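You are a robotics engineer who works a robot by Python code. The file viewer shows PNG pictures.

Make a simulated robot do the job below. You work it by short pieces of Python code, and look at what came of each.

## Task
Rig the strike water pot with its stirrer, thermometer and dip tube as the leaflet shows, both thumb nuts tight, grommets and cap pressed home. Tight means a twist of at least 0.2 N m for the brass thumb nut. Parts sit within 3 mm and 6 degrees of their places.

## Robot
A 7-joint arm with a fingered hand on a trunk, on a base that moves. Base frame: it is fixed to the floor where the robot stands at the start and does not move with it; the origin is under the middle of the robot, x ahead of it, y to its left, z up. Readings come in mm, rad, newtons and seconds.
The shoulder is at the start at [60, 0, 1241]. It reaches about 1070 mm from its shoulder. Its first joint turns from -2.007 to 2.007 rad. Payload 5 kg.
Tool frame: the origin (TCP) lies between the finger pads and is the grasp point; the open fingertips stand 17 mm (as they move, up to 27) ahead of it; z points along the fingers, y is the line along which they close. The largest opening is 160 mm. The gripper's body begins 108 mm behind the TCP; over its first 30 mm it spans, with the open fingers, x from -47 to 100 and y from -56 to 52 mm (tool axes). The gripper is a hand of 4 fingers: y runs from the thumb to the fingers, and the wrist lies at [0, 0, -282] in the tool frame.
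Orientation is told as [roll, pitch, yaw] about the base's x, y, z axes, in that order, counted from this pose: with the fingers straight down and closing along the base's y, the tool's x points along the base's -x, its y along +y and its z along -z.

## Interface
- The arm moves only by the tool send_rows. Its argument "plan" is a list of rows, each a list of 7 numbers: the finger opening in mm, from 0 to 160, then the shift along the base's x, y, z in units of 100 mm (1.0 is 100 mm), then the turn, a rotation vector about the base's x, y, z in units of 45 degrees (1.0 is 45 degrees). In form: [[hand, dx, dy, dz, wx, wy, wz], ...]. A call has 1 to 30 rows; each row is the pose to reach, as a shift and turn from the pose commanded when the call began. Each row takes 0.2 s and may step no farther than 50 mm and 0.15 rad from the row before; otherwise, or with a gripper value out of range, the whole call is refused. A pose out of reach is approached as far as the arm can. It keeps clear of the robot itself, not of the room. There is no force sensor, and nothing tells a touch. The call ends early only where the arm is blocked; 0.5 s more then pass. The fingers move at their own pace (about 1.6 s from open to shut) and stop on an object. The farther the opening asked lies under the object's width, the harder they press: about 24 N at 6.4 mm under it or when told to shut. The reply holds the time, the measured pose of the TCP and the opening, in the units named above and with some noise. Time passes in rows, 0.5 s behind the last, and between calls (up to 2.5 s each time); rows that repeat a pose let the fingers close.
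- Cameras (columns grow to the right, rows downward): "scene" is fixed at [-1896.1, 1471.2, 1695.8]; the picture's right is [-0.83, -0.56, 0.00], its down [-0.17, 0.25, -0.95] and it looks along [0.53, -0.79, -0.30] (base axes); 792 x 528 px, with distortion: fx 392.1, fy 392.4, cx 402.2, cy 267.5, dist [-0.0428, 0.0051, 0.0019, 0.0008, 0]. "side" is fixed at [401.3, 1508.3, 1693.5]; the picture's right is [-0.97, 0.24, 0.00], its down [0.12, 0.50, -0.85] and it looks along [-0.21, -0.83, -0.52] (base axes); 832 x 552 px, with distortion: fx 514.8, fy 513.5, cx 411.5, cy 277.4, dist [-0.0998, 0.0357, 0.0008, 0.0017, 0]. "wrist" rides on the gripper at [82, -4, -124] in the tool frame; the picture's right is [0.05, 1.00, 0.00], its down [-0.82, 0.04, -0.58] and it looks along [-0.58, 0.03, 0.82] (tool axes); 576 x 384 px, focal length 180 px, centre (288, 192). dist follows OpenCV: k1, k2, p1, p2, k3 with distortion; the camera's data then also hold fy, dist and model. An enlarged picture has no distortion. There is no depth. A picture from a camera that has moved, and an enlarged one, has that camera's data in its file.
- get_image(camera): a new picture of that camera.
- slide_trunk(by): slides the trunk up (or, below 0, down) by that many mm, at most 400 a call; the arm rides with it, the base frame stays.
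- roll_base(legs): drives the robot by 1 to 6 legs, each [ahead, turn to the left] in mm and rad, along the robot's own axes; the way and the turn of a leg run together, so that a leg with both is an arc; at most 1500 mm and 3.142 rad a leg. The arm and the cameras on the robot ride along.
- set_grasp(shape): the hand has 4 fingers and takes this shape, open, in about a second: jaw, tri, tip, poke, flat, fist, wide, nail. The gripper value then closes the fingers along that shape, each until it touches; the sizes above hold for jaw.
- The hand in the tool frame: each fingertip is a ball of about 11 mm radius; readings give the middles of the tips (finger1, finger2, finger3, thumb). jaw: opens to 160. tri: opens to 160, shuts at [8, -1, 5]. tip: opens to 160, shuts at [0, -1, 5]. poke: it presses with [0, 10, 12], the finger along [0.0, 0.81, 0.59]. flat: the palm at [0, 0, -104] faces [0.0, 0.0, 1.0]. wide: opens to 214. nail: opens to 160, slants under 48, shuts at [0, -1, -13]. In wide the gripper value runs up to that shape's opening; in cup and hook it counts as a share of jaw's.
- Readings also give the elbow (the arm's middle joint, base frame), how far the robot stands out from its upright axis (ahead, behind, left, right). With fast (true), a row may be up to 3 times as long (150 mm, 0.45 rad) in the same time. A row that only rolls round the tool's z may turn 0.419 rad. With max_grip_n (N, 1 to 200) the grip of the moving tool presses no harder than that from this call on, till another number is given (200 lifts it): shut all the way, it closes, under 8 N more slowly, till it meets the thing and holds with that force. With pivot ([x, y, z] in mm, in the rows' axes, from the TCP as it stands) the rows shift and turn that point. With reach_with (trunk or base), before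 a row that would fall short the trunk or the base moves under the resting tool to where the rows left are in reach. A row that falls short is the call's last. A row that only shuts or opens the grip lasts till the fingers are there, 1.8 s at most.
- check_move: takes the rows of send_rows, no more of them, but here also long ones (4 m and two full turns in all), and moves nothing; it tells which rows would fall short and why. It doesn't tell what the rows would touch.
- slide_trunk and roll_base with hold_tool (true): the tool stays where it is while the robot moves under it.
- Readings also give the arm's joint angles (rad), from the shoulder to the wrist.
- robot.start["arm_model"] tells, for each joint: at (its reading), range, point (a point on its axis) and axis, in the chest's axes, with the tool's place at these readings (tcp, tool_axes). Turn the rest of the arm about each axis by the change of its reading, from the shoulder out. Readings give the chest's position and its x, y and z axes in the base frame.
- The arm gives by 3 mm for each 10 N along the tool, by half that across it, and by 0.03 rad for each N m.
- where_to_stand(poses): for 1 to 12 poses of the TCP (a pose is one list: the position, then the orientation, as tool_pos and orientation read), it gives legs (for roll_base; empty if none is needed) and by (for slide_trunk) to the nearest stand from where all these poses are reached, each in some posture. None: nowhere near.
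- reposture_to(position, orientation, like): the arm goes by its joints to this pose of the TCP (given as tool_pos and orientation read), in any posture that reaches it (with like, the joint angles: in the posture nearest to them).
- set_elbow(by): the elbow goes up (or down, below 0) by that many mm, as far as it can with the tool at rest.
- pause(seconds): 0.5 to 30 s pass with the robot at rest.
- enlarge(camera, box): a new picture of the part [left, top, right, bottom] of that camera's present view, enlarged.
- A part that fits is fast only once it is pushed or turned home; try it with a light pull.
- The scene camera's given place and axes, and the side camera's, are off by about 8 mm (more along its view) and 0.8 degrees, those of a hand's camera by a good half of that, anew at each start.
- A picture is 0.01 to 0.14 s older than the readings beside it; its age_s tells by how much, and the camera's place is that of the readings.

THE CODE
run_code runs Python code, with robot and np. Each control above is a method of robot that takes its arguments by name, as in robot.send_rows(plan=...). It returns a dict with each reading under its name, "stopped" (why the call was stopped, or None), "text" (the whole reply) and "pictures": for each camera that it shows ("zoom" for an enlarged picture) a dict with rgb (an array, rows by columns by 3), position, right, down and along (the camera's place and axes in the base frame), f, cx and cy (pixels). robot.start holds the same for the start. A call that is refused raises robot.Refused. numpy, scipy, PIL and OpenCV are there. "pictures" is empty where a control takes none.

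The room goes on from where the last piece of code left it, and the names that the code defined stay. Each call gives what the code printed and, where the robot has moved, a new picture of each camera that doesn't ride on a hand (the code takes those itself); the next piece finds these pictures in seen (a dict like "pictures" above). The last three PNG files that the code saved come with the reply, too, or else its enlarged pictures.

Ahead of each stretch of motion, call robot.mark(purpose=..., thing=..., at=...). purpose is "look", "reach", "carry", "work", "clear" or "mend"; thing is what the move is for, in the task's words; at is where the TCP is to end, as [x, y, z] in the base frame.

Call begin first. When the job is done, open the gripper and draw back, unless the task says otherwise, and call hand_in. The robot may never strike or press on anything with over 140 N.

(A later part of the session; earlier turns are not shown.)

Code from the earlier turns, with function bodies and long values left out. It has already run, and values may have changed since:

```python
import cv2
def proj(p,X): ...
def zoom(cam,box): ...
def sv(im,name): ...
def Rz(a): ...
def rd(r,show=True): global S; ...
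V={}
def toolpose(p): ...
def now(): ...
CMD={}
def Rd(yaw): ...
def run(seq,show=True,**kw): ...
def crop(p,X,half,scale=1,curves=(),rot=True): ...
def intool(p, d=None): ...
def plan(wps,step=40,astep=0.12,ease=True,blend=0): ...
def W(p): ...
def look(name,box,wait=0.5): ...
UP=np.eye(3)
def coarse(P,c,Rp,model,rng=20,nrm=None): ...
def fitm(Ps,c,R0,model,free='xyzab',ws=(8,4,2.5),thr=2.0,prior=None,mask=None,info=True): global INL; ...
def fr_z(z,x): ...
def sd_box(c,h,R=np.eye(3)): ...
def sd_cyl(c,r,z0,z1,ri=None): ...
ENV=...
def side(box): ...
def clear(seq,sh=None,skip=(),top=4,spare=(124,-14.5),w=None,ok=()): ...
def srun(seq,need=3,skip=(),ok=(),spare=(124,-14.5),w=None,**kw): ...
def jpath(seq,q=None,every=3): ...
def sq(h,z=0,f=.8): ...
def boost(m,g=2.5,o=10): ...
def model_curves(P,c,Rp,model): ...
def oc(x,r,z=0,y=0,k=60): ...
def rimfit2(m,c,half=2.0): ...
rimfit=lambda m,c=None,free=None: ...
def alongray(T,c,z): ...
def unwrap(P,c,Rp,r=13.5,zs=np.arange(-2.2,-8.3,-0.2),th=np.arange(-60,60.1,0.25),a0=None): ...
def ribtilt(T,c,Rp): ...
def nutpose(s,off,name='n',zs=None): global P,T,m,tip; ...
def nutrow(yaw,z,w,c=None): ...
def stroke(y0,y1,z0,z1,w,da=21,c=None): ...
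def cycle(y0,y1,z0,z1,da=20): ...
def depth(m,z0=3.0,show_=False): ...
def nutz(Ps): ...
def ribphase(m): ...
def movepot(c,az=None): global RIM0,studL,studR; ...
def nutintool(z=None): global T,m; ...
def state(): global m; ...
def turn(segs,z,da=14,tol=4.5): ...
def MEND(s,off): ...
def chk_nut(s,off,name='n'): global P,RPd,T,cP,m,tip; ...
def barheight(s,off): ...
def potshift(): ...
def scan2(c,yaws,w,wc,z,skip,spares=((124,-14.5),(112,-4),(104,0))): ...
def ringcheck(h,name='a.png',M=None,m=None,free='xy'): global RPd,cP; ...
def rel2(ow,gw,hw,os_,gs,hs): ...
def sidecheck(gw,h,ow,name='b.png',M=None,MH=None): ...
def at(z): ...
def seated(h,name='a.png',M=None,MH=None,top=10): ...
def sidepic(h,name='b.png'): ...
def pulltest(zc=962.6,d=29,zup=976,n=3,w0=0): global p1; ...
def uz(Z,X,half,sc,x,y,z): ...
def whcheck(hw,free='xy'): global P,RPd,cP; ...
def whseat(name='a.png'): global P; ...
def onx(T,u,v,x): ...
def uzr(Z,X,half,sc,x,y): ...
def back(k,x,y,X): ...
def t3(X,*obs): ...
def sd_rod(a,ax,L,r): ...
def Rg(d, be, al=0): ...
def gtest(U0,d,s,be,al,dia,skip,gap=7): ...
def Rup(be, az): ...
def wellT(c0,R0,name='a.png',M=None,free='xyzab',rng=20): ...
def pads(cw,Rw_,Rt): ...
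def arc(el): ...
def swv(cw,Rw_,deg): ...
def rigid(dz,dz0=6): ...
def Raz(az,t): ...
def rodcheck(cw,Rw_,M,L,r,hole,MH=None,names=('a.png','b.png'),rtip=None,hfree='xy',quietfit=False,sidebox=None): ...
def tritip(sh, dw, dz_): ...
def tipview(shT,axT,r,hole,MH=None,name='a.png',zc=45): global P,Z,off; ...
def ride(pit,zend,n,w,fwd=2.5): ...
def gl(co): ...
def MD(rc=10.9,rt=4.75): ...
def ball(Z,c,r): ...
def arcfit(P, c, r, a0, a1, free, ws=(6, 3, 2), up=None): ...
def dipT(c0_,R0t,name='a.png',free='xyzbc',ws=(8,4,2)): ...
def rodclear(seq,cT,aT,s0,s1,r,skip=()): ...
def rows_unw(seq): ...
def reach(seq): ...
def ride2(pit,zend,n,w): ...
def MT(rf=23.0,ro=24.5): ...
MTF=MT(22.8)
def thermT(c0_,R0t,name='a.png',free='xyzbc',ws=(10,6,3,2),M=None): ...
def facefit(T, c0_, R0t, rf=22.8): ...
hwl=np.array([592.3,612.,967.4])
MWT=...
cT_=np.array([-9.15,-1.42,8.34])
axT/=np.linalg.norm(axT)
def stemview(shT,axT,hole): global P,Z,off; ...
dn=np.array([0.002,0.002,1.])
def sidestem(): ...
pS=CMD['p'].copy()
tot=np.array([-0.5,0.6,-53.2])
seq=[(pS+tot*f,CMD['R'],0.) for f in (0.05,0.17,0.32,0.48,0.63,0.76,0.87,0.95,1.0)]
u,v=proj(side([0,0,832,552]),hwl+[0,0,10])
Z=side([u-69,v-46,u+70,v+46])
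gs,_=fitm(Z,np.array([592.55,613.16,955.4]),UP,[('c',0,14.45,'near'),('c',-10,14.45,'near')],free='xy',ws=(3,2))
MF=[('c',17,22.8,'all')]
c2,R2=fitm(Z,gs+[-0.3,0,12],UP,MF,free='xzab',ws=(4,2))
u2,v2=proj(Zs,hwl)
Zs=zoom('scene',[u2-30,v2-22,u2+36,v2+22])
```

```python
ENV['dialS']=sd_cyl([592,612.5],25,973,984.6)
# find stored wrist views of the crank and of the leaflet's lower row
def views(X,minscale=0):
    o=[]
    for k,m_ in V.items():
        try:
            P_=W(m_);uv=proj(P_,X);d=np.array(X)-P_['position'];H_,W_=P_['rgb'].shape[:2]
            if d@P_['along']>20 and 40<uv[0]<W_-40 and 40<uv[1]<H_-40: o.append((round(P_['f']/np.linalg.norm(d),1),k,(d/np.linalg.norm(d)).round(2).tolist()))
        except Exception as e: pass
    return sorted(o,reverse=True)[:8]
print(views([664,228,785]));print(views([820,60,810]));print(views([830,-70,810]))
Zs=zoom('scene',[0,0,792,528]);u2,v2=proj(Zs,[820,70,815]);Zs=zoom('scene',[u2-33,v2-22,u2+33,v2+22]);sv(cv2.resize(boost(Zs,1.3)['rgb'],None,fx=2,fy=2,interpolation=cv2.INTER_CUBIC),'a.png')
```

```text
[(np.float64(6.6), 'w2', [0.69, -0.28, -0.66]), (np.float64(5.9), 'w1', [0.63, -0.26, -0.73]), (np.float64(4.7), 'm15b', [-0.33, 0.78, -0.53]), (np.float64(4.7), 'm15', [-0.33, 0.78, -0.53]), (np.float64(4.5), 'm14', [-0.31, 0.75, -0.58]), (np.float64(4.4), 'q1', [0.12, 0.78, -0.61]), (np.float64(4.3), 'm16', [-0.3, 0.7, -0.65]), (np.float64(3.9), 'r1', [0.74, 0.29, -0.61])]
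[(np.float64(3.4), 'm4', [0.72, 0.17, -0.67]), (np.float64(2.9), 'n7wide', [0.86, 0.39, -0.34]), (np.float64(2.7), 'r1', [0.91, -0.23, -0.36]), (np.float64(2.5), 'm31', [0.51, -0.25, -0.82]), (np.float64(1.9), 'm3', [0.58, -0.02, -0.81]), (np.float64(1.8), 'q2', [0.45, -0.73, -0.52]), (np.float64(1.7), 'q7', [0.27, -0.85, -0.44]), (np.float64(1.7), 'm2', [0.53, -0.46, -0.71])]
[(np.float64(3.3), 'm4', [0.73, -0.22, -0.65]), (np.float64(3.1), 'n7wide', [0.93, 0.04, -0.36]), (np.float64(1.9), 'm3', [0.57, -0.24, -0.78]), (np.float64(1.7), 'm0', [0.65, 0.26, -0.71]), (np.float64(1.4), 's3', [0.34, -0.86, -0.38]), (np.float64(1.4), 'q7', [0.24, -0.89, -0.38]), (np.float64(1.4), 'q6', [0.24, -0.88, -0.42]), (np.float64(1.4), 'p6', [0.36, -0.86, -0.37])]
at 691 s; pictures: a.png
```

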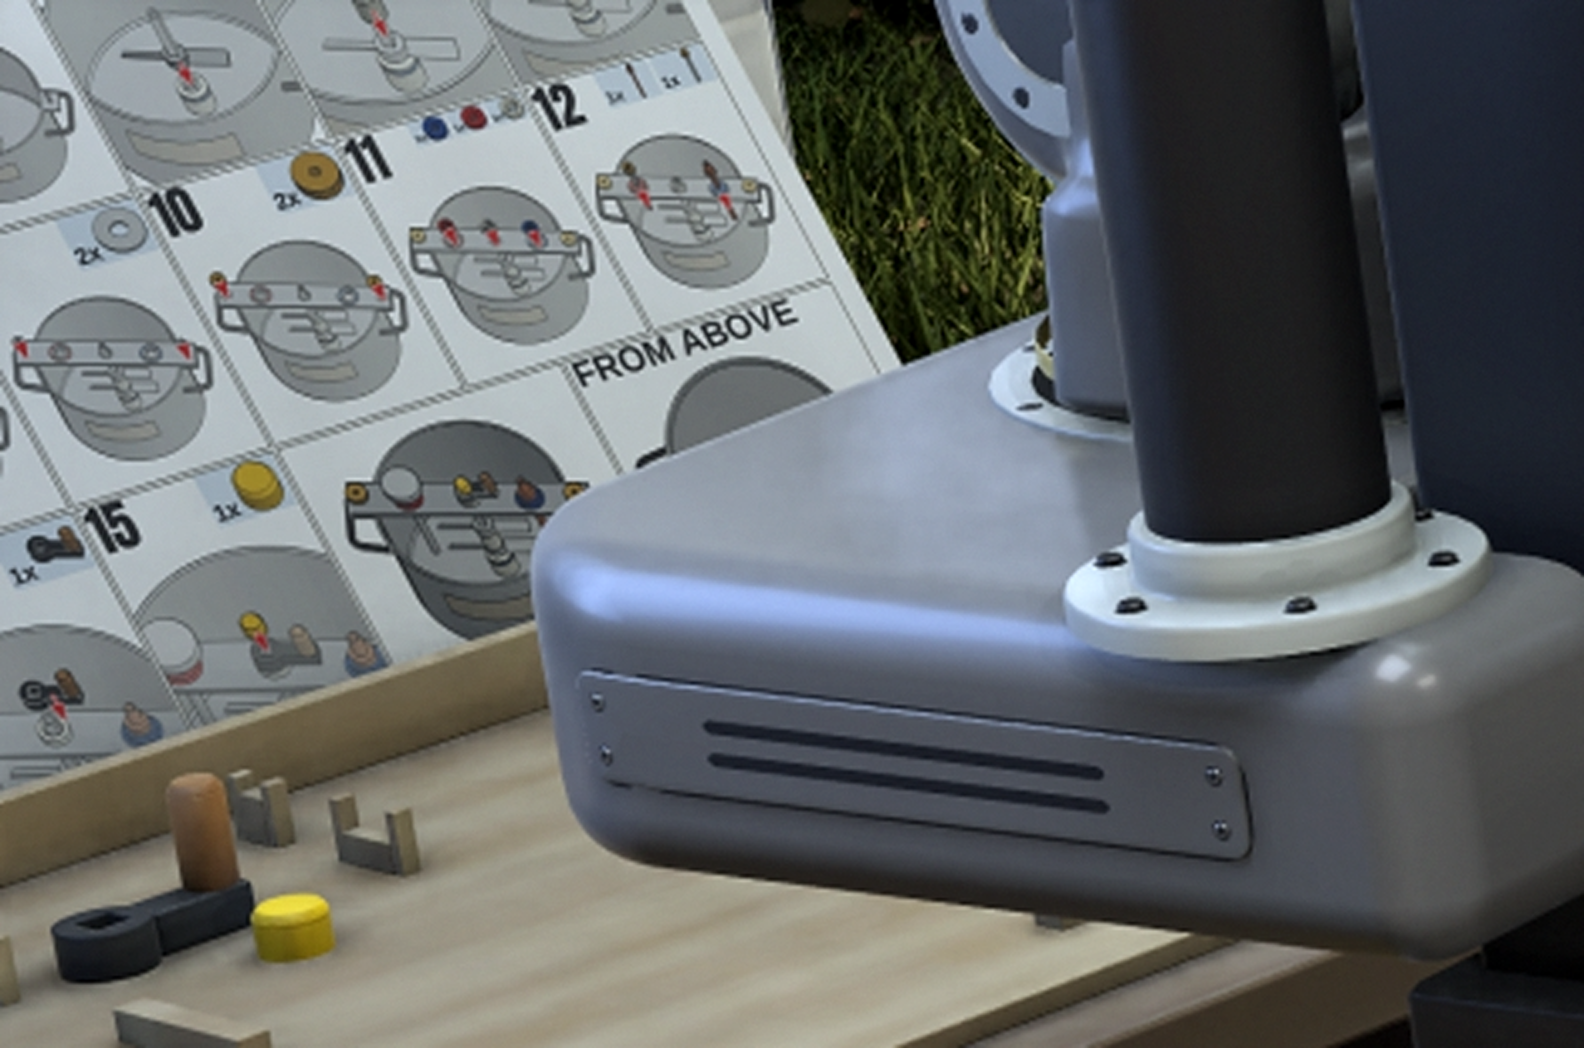

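```python
ims=[]
for k in ('w2','m15b','q1','r1'):
    P_=W(V[k]);sc=P_['f']/np.linalg.norm(np.array([664,228,785])-P_['position'])
    im=crop(boost(P_,1.6),[655,222,788],sc*45,450/(sc*45));ims.append(cv2.resize(im,(900,900)))
sv(np.vstack([np.hstack(ims[:2]),np.hstack(ims[2:])]),'a.png')
P_=W(V['m4']);sv(crop(boost(P_,1.3),[825,0,810],420,2),'b.png')
```

```text
at 691 s; pictures: a.png, b.png
```

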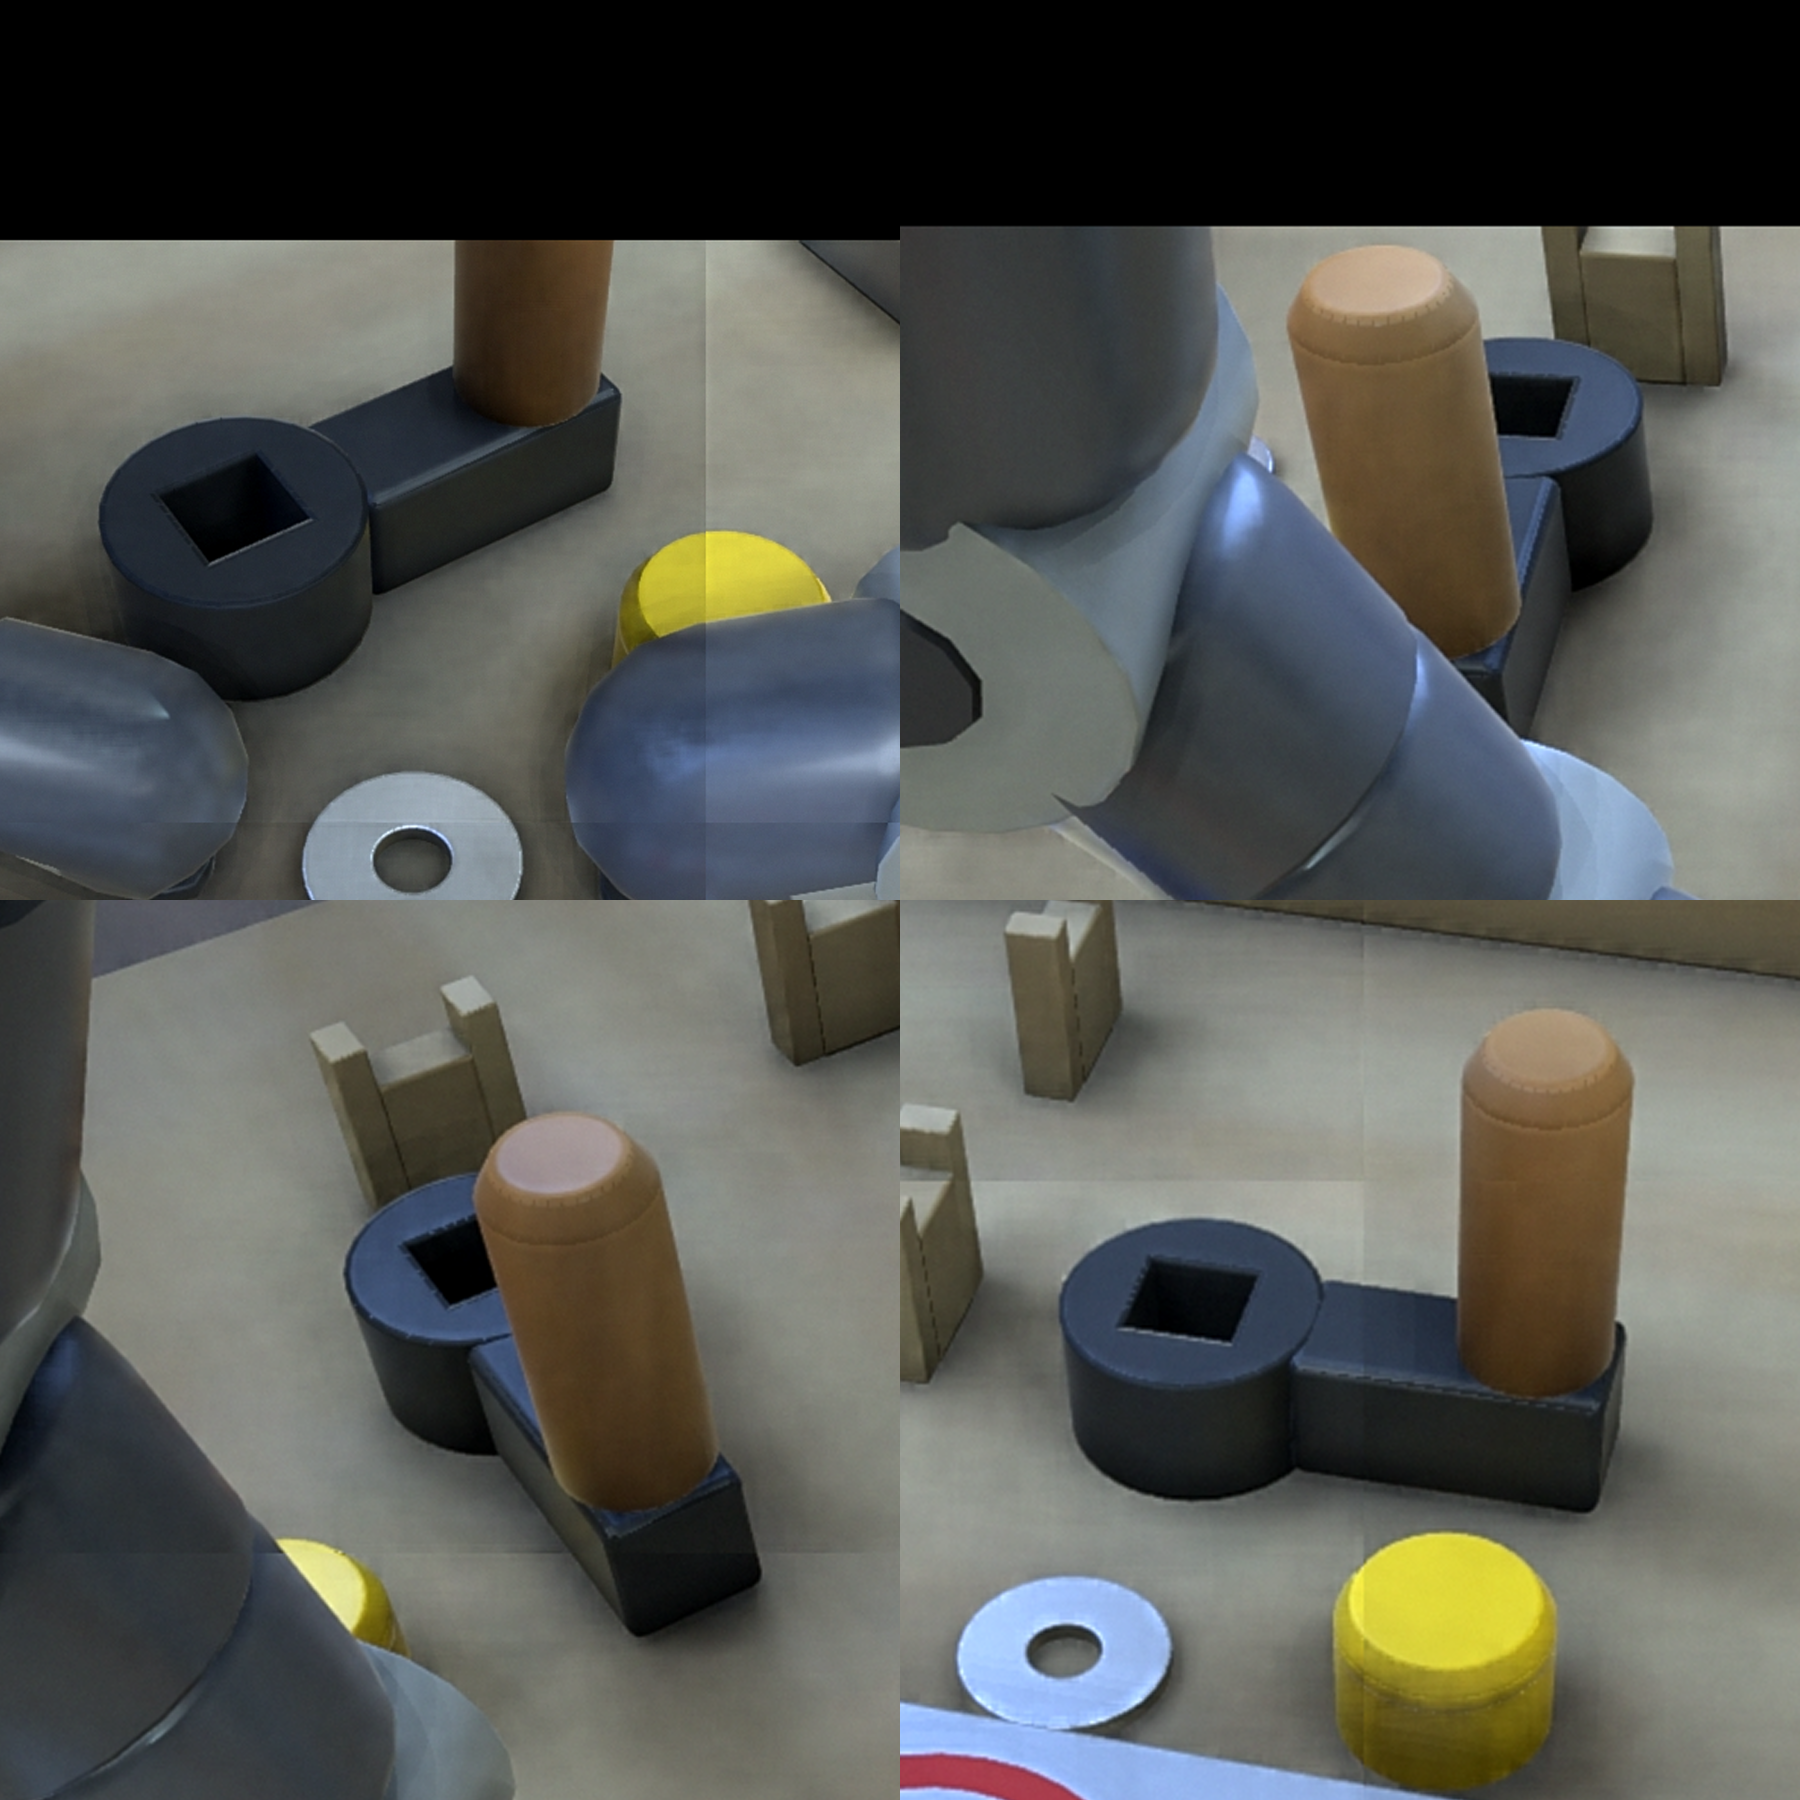

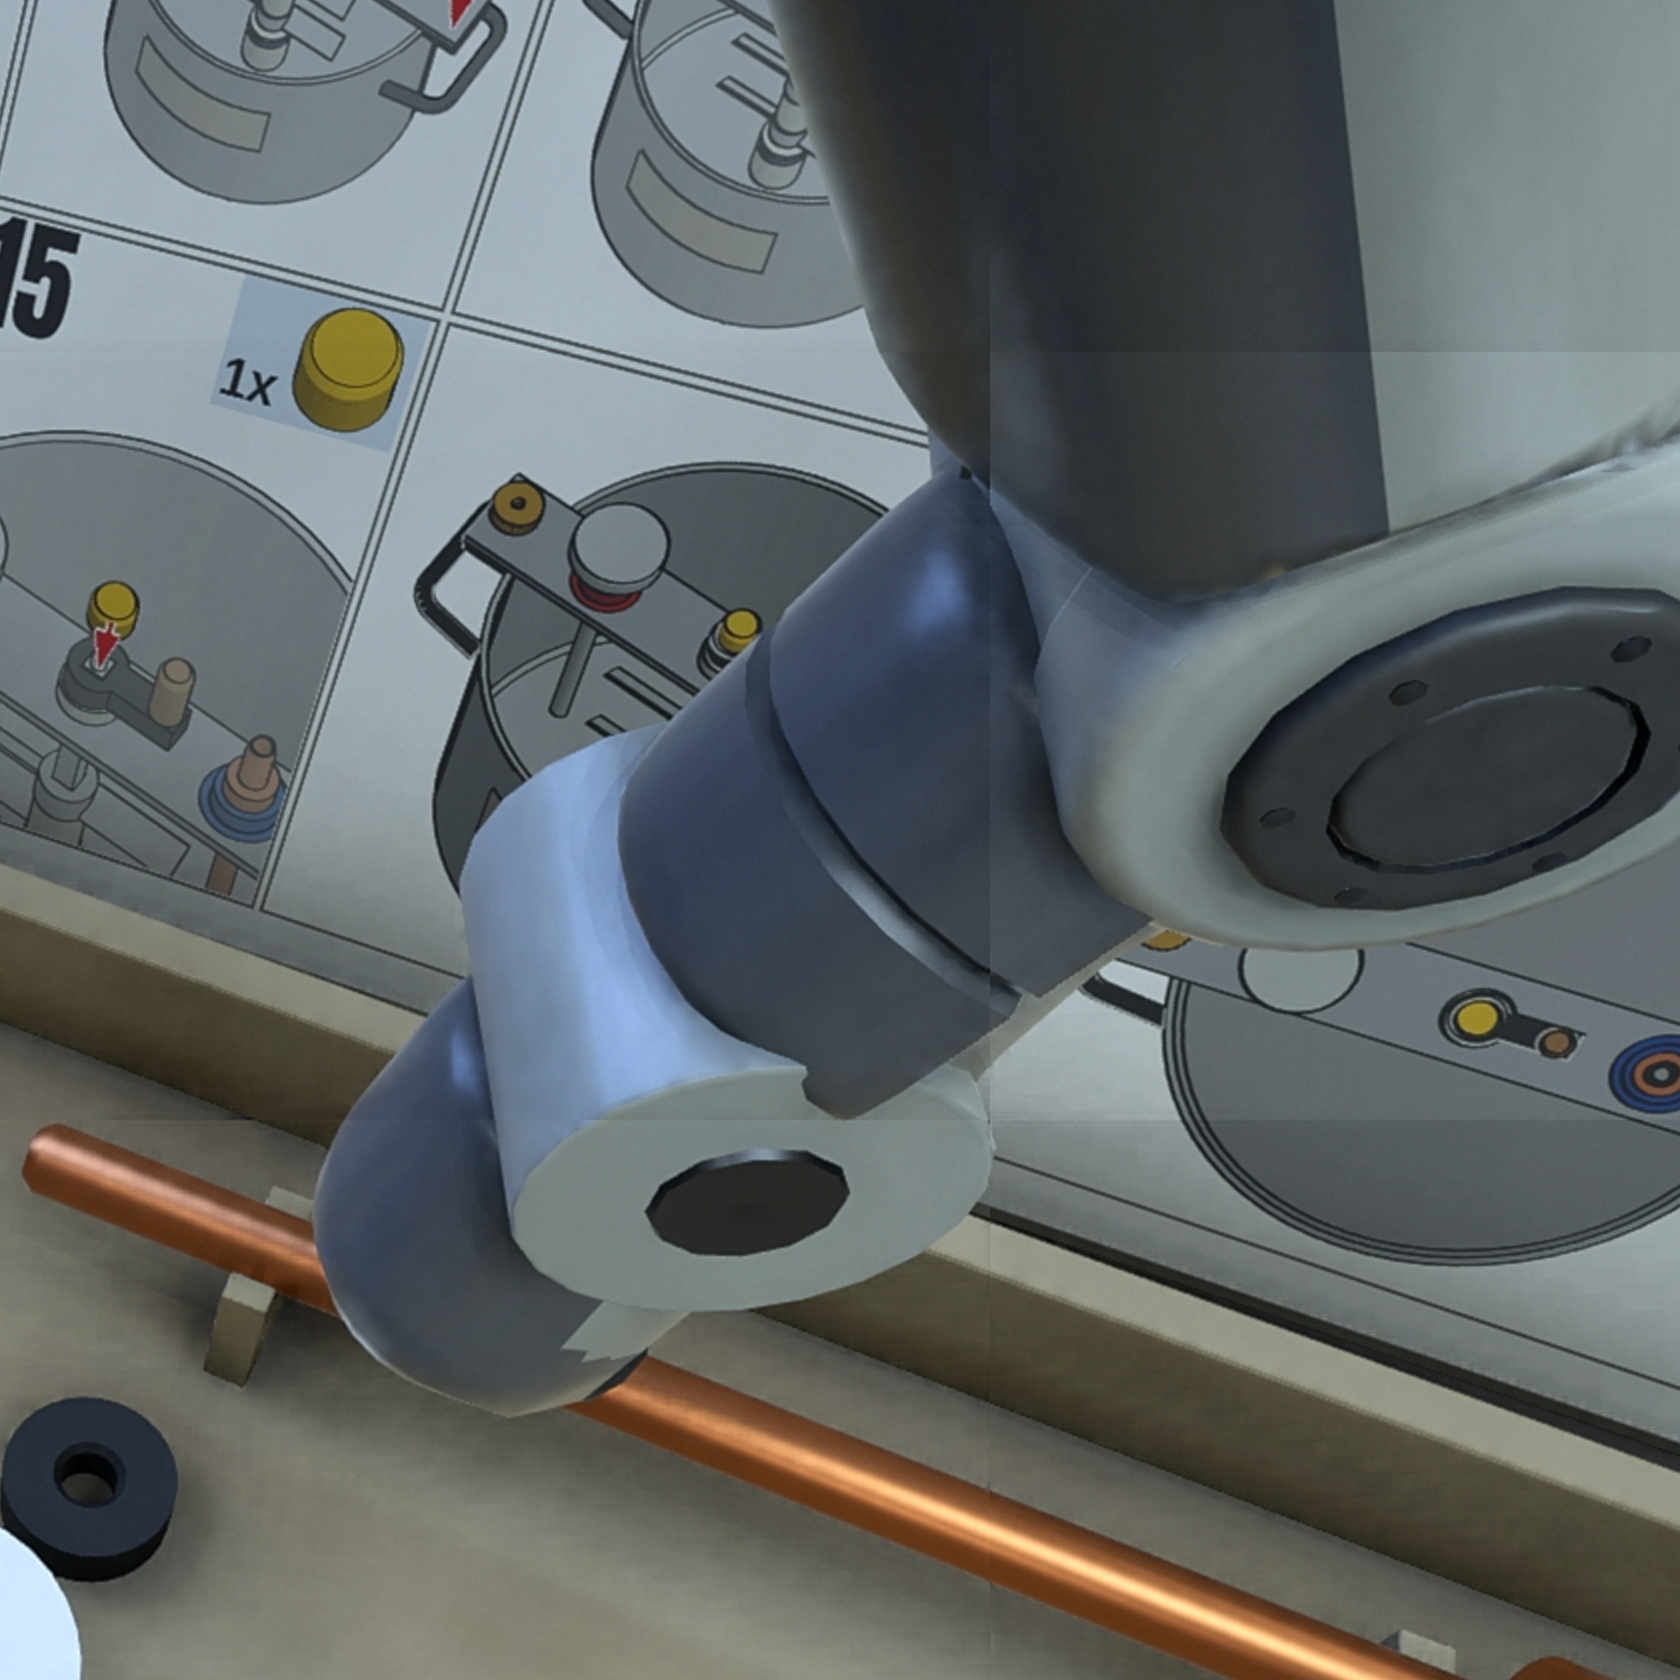

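```python
def MCR(rh=12.2,hq=5.3,sk=32.,rk=7.3,H=14.,hk=44.):
    # origin: hub bottom centre; x toward the knob
    t=np.linspace(0,2*np.pi,60)
    return [('c',H-.3,rh,'all'),('c',0.3,rh,'near'),('s',1,H-1,rh)]+sq(hq,H)+[('l',(13,s*6.8,H-.4),(24,s*6.8,H-.4)) for s in(1,-1)]
def MKN(rk=7.3,rt=5.2,hk=44.): return [('c',hk,rt,'all'),('c',hk-3,rk,'near'),('s',17,hk-4,rk)]
Rc0=Rz(-84.2);Ps=[W(V[k]) for k in ('w2','r1','w1')];ims=[]
for P_ in Ps:
    c_=coarse(P_,np.array([663.5,241,768.6]),Rc0,MCR(),20);c_,R_=fitm(P_,c_,Rc0,MCR(),free='xyc',ws=(5,3,2));print('  az',np.degrees(np.arctan2(R_[1,0],R_[0,0])).round(1))
    k_=c_+R_[:,0]*32;k_,_=fitm(P_,k_,UP,MKN(),free='xy',ws=(5,3,2));print('  knob',((k_-c_)@R_).round(2))
    sc=P_['f']/np.linalg.norm(c_-P_['position'])
    ims.append(cv2.resize(crop(boost(P_,2.2),c_+R_[:,0]*16+[0,0,20],sc*38,450/(sc*38),model_curves(P_,c_,R_,MCR())+model_curves(P_,k_,UP,MKN())),(900,900)))
sv(np.hstack(ims[:2]),'a.png')
```

```text
  fit [662.3  241.31 768.6 ] axis [0.0, 0.0, 1.0] xaxis [0.116, -0.993, 0.0] inl 0.26 rms 0.29
  az -83.3
fit lost
  knob [32. -0.  0.]
  fit [662.92 241.75 768.6 ] axis [0.0, 0.0, 1.0] xaxis [0.098, -0.995, 0.0] inl 0.33 rms 0.46
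  az -84.4
  fit [666.03 209.7  768.6 ] axis [0.0, 0.0, 1.0]   inl 0.06 rms 0.31
  knob [32.2  -0.04  0.  ]
  fit [663.29 240.45 768.6 ] axis [0.0, 0.0, 1.0] xaxis [0.092, -0.996, 0.0] inl 0.22 rms 0.38
  az -84.7
  fit [664.77 208.68 768.6 ] axis [0.0, 0.0, 1.0]   inl 0.27 rms 0.32
  knob [31.77 -1.45  0.  ]
at 691 s; pictures: a.png
```

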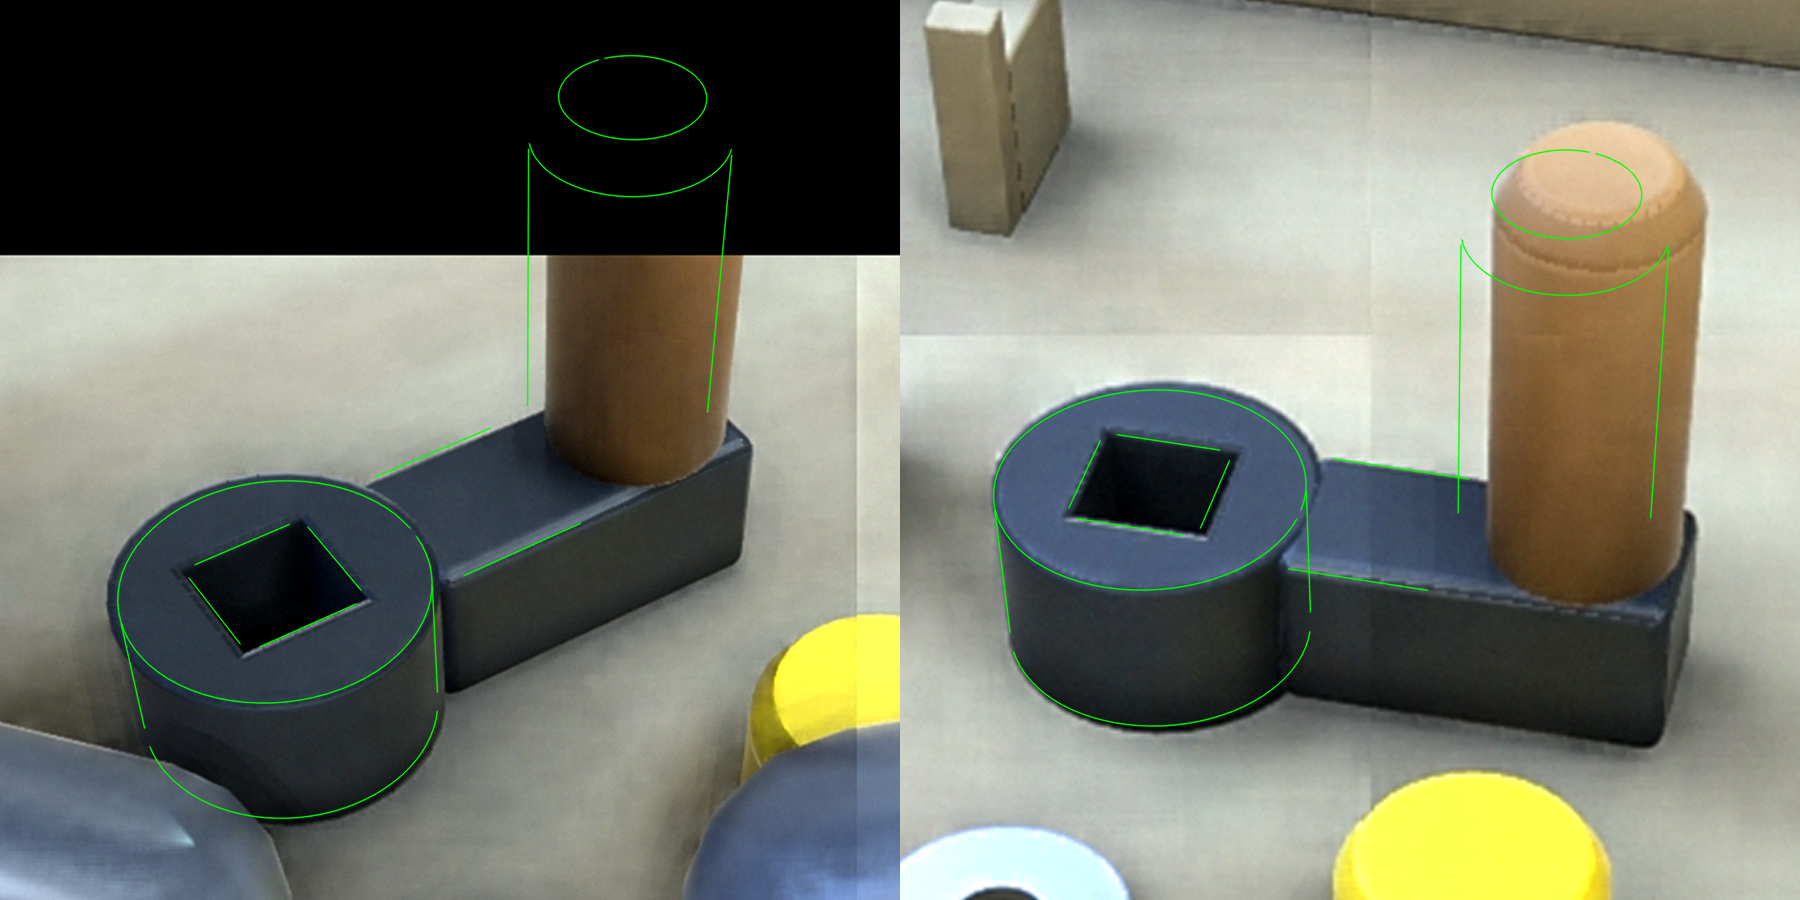

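```python
hubC=np.array([662.9,241.5,768.6]);knC=hubC+Rc0[:,0]*34
ENV['knob']=sd_cyl(knC,7.5,782,814);ENV['crank']=sd_box(hubC+Rc0[:,0]*22+[0,0,7],[20,7,7],Rc0);ENV['hub']=sd_cyl(hubC,12.8,768,782.6)
hsft=np.array([614.7,537.5,955.3]);padT=np.array([0,-1.2,4.7])
for yw in (205,215,225):
    R=Rd(yw);p=knC+[0,0,32.5]-R@padT;print(yw,end='');clear([(p,R,26.)],skip=('knob',),top=3);clear([(p,R,14.)],spare=(95,4),skip=('knob',),top=3)
    R=Rd(yw+10);p=hsft+Rz(-74)[:,0]*34+[0,0,32.5]-R@padT;clear([(p,R,14.)],spare=(95,4),top=3);clear([(p,R,34.)],top=3)
RK=Rd(213);gK=knC+[0,0,32.5]-RK@padT
wp=[(CMD['p']+[4,-6,48],Raz(133,60),72.),([600,520,1060],Raz(112,28),50.),([620,380,1030],Raz(75,5),28.),([655,240,910],Raz(40,0),28.),(gK+[0,0,55],RK,28.),(gK+[0,0,32],RK,28.)]
s2=plan(wp,step=[25,42,45,45,40,20],astep=0.14,blend=25);print(len(s2));c1=clear(s2,top=4);jp=jpath(s2);ok_=reach(s2+[(gK,RK,28.)])
```

```text
205  clear: th-hub 7.2@0, th-crank 7.2@0, f2-crank 12.1@0
  clear: th-crank 7.2@0, th-hub 7.8@0, f2-crank 8.7@0
  clear: f2-barbS 2.7@0, th-shaft 4.7@0, f2-dipS 15.8@0
  clear: th-shaft -1.0@0, f2-barbS -0.8@0, f2-dipS 11.7@0
215  clear: th-hub 7.8@0, th-crank 7.8@0, f2-crank 11.5@0
  clear: th-crank 7.3@0, f1-crA 7.4@0, f1-rail 7.8@0
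  clear: th-shaft 6.6@0, f2-barbS 7.0@0, f2-dipS 17.0@0
  clear: th-shaft 2.4@0, f2-barbS 4.8@0, f2-dipS 13.5@0
225  clear: th-crank 8.9@0, th-hub 9.1@0, f2-crank 11.2@0
  clear: f1-rail -0.8@0, th-crank 7.7@0, f2-crank 8.0@0
  clear: th-shaft 9.0@0, f2-barbS 11.8@0, f2-dipS 18.8@0
  clear: th-shaft 6.7@0, f2-barbS 10.8@0, f2-dipS 16.3@0
21
  clear: th-dialS 9.9@0, f2-dialS 13.0@0, f2-knob 14.5@20, th-knob 14.6@20
[[ 0.12  0.95  0.29  1.14  0.1   1.84 -1.12]
 [ 0.06  0.63  0.13  1.45  0.16  1.5  -0.83]
 [-0.05  0.45 -0.03  1.63  0.08  1.28 -0.46]
 [-0.16  0.4  -0.18  1.71 -0.06  1.18 -0.04]
 [-0.15  0.49 -0.31  1.76 -0.05  1.05  0.26]
 [-0.06  0.68 -0.39  1.73  0.09  0.94  0.46]
 [-0.    0.78 -0.37  1.7   0.17  0.85  0.48]]
every row is in reach
fingertips at the last pose, as now bent (base frame): [[757.0, 121.0, 818.0], [691.0, 167.0, 800.0], [707.0, 89.0, 816.0], [640.0, 247.0, 802.0]]
at 691 s; pictures: scene, side
```

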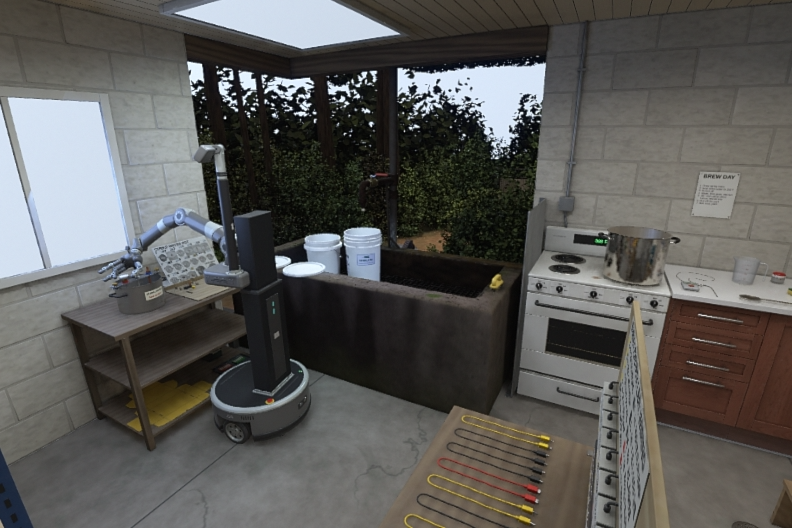

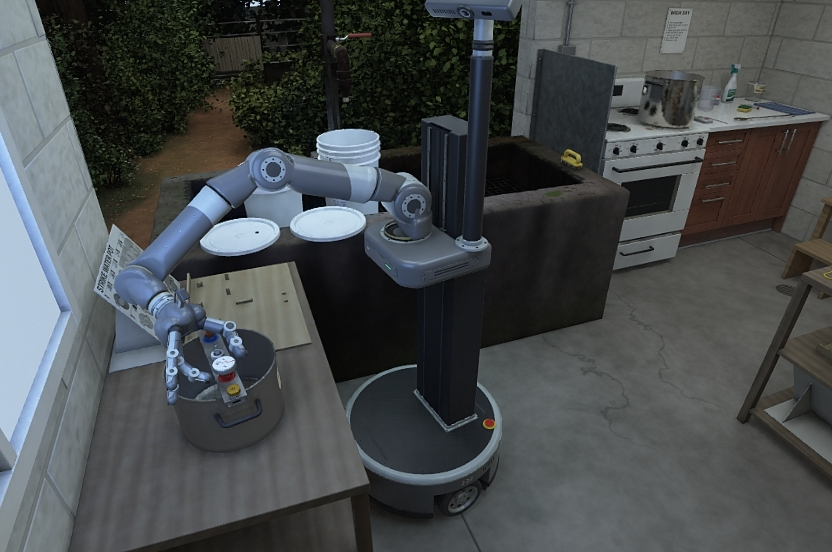

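```python
RK=Rd(218);gK=knC+[0,0,34.5]-RK@padT
wp=[(CMD['p']+[4,-6,48],Raz(133,60),72.),([600,520,1060],Raz(112,28),72.),([620,380,1030],Raz(78,5),28.),([655,240,910],Raz(45,0),28.),(gK+[0,0,55],RK,28.),(gK+[0,0,30],RK,28.)]
s2=plan(wp,step=[25,42,45,45,40,20],astep=0.14,blend=25)
robot.mark(purpose='reach',thing='crank',at=gK.round(1).tolist())
srun(s2,need=6)
m=look('kA',[192,96,384,288],0);P=W(m);mA=m
MC1=MCR(12.8,5.3,H=13.8);MK1=MKN(7.5,5.4,45.5)
c_=coarse(P,hubC,Rc0,MC1,25);c_,R_=fitm(P,c_,Rc0,MC1,free='xyc',ws=(5,3,2));print('  az',np.degrees(np.arctan2(R_[1,0],R_[0,0])).round(1))
k_,_=fitm(P,coarse(P,c_+R_[:,0]*34,UP,MK1,15),UP,MK1,free='xy',ws=(5,3,2));print('  knob',((k_-c_)@R_).round(2))
sv(crop(boost(P,2.0),c_+R_[:,0]*16+[0,0,20],260,3,model_curves(P,c_,R_,MC1)+model_curves(P,k_,UP,MK1)),'a.png')
```

```text
clear: th-dialS 9.9@0, f2-dialS 13.0@0, f2-knob 14.5@20, th-knob 14.6@20
t 696.1 pos [666.8, 205.3, 838.6] ori [-0.004, -0.003, -2.478] w 28.1 q [0.002, 0.784, -0.368, 1.696, 0.162, 0.86, 0.394]  
 cam-tool [666.13 205.44 839.45] err [-0.95 -1.28  1.65] rot err mrad [-0.23  7.09  3.13]
  fit [661.46 241.91 768.6 ] axis [0.0, 0.0, 1.0] xaxis [0.122, -0.993, 0.0] inl 0.31 rms 0.44
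  az -83.0
  fit [665.71 207.94 768.6 ] axis [0.0, 0.0, 1.0]   inl 0.40 rms 0.46
  knob [34.23  0.08  0.  ]
at 696 s; pictures: scene, side, a.png
```

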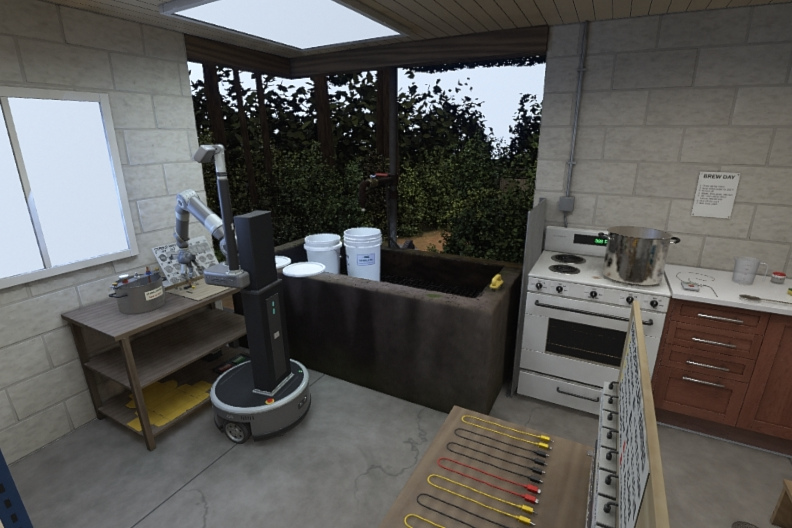

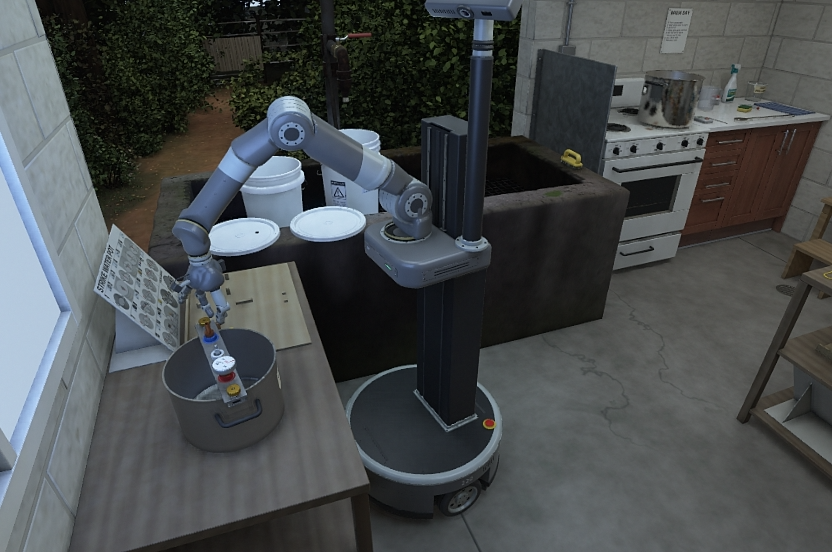

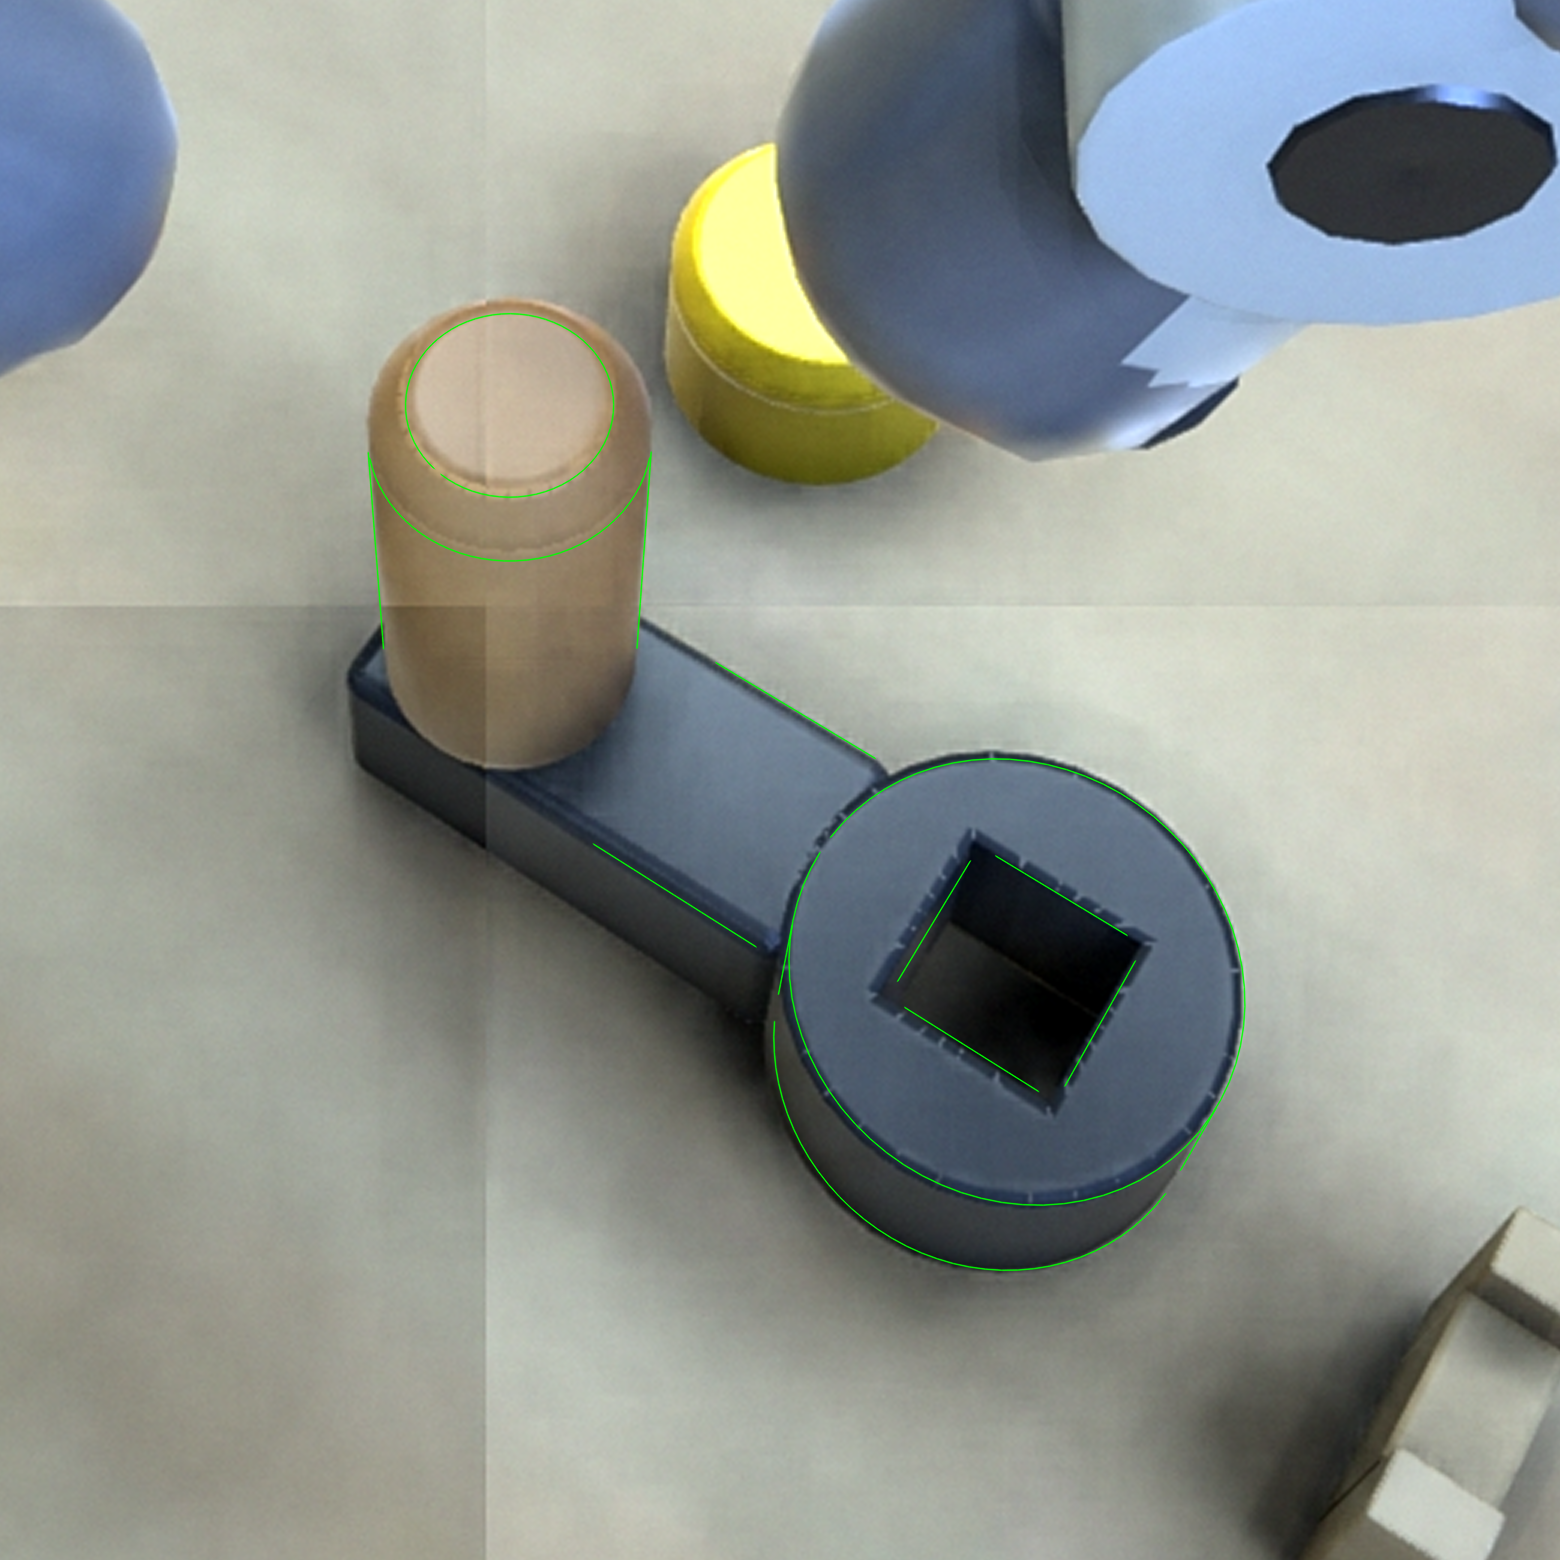

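```python
pe=CMD['p']+[0.6,1.8,-30]
srun(plan([(pe+[0,0,20],None,28.),(pe,None,28.)],step=11),need=3,skip=('knob',))
MC1=MCR(12.9,5.4,H=14);MK1=MKN(7.5,5.4,46)
def crankT(cT,RT_,name='a.png',free='xyzc',ws=(6,3,2),knob=True):
    m=look('k',[192,96,336,288],0);T=intool(m)
    c_,R_=fitm(T,cT,RT_,MC1,free=free,ws=ws,prior=[3,3,3,1,1,5]);cur=model_curves(T,c_,R_,MC1);k_=None
    if knob:
        k_,_=fitm(T,c_+R_[:,0]*34.2,R_,MK1,free='xy',ws=(6,3,2));cur+=model_curves(T,k_,R_,MK1)
    sv(crop(boost(T,2.0),c_+R_[:,0]*16+R_[:,2]*20,260,2,cur),name);return m,c_,R_,k_
p,Rt=now();cK=Rt.T@(c_-p);RKt=Rt.T@R_
T=intool(look('k',[192,96,336,288],0));cK=coarse(T,cK,RKt,MC1,25)
m,cK,RKt,kK=crankT(cK,RKt);print(cK,kK,S['fingertips'])
```

```text
clear: th-hub 9.6@4, th-crank 10.0@4, f2-crank 12.9@4, f1-rail 17.7@4
t 697.5 pos [668.1, 207.6, 807.6] ori [-0.004, -0.003, -2.476] w 28.1 q [0.014, 0.841, -0.346, 1.688, 0.201, 0.803, 0.398]  
 cam-tool [667.21 209.59 805.49] err [-0.47  1.07 -2.31] rot err mrad [-0.05  4.64  2.69]
  fit [ 17.92 -29.34  37.34] axis [-0.004, -0.003, -1.0] xaxis [-0.513, 0.858, -0.001] inl 0.59 rms 0.31
  fit [ 0.2  -0.53 37.32] axis [-0.004, -0.003, -1.0]   inl 0.36 rms 0.40
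[ 17.92 -29.34  37.34] [ 0.2  -0.53 37.32] [[30.4, 125.0, -14.7], [-0.6, 24.9, 5.8], [-30.0, 124.5, -14.8], [-0.1, -27.6, 4.0]]
at 697 s; pictures: scene, side, a.png
```

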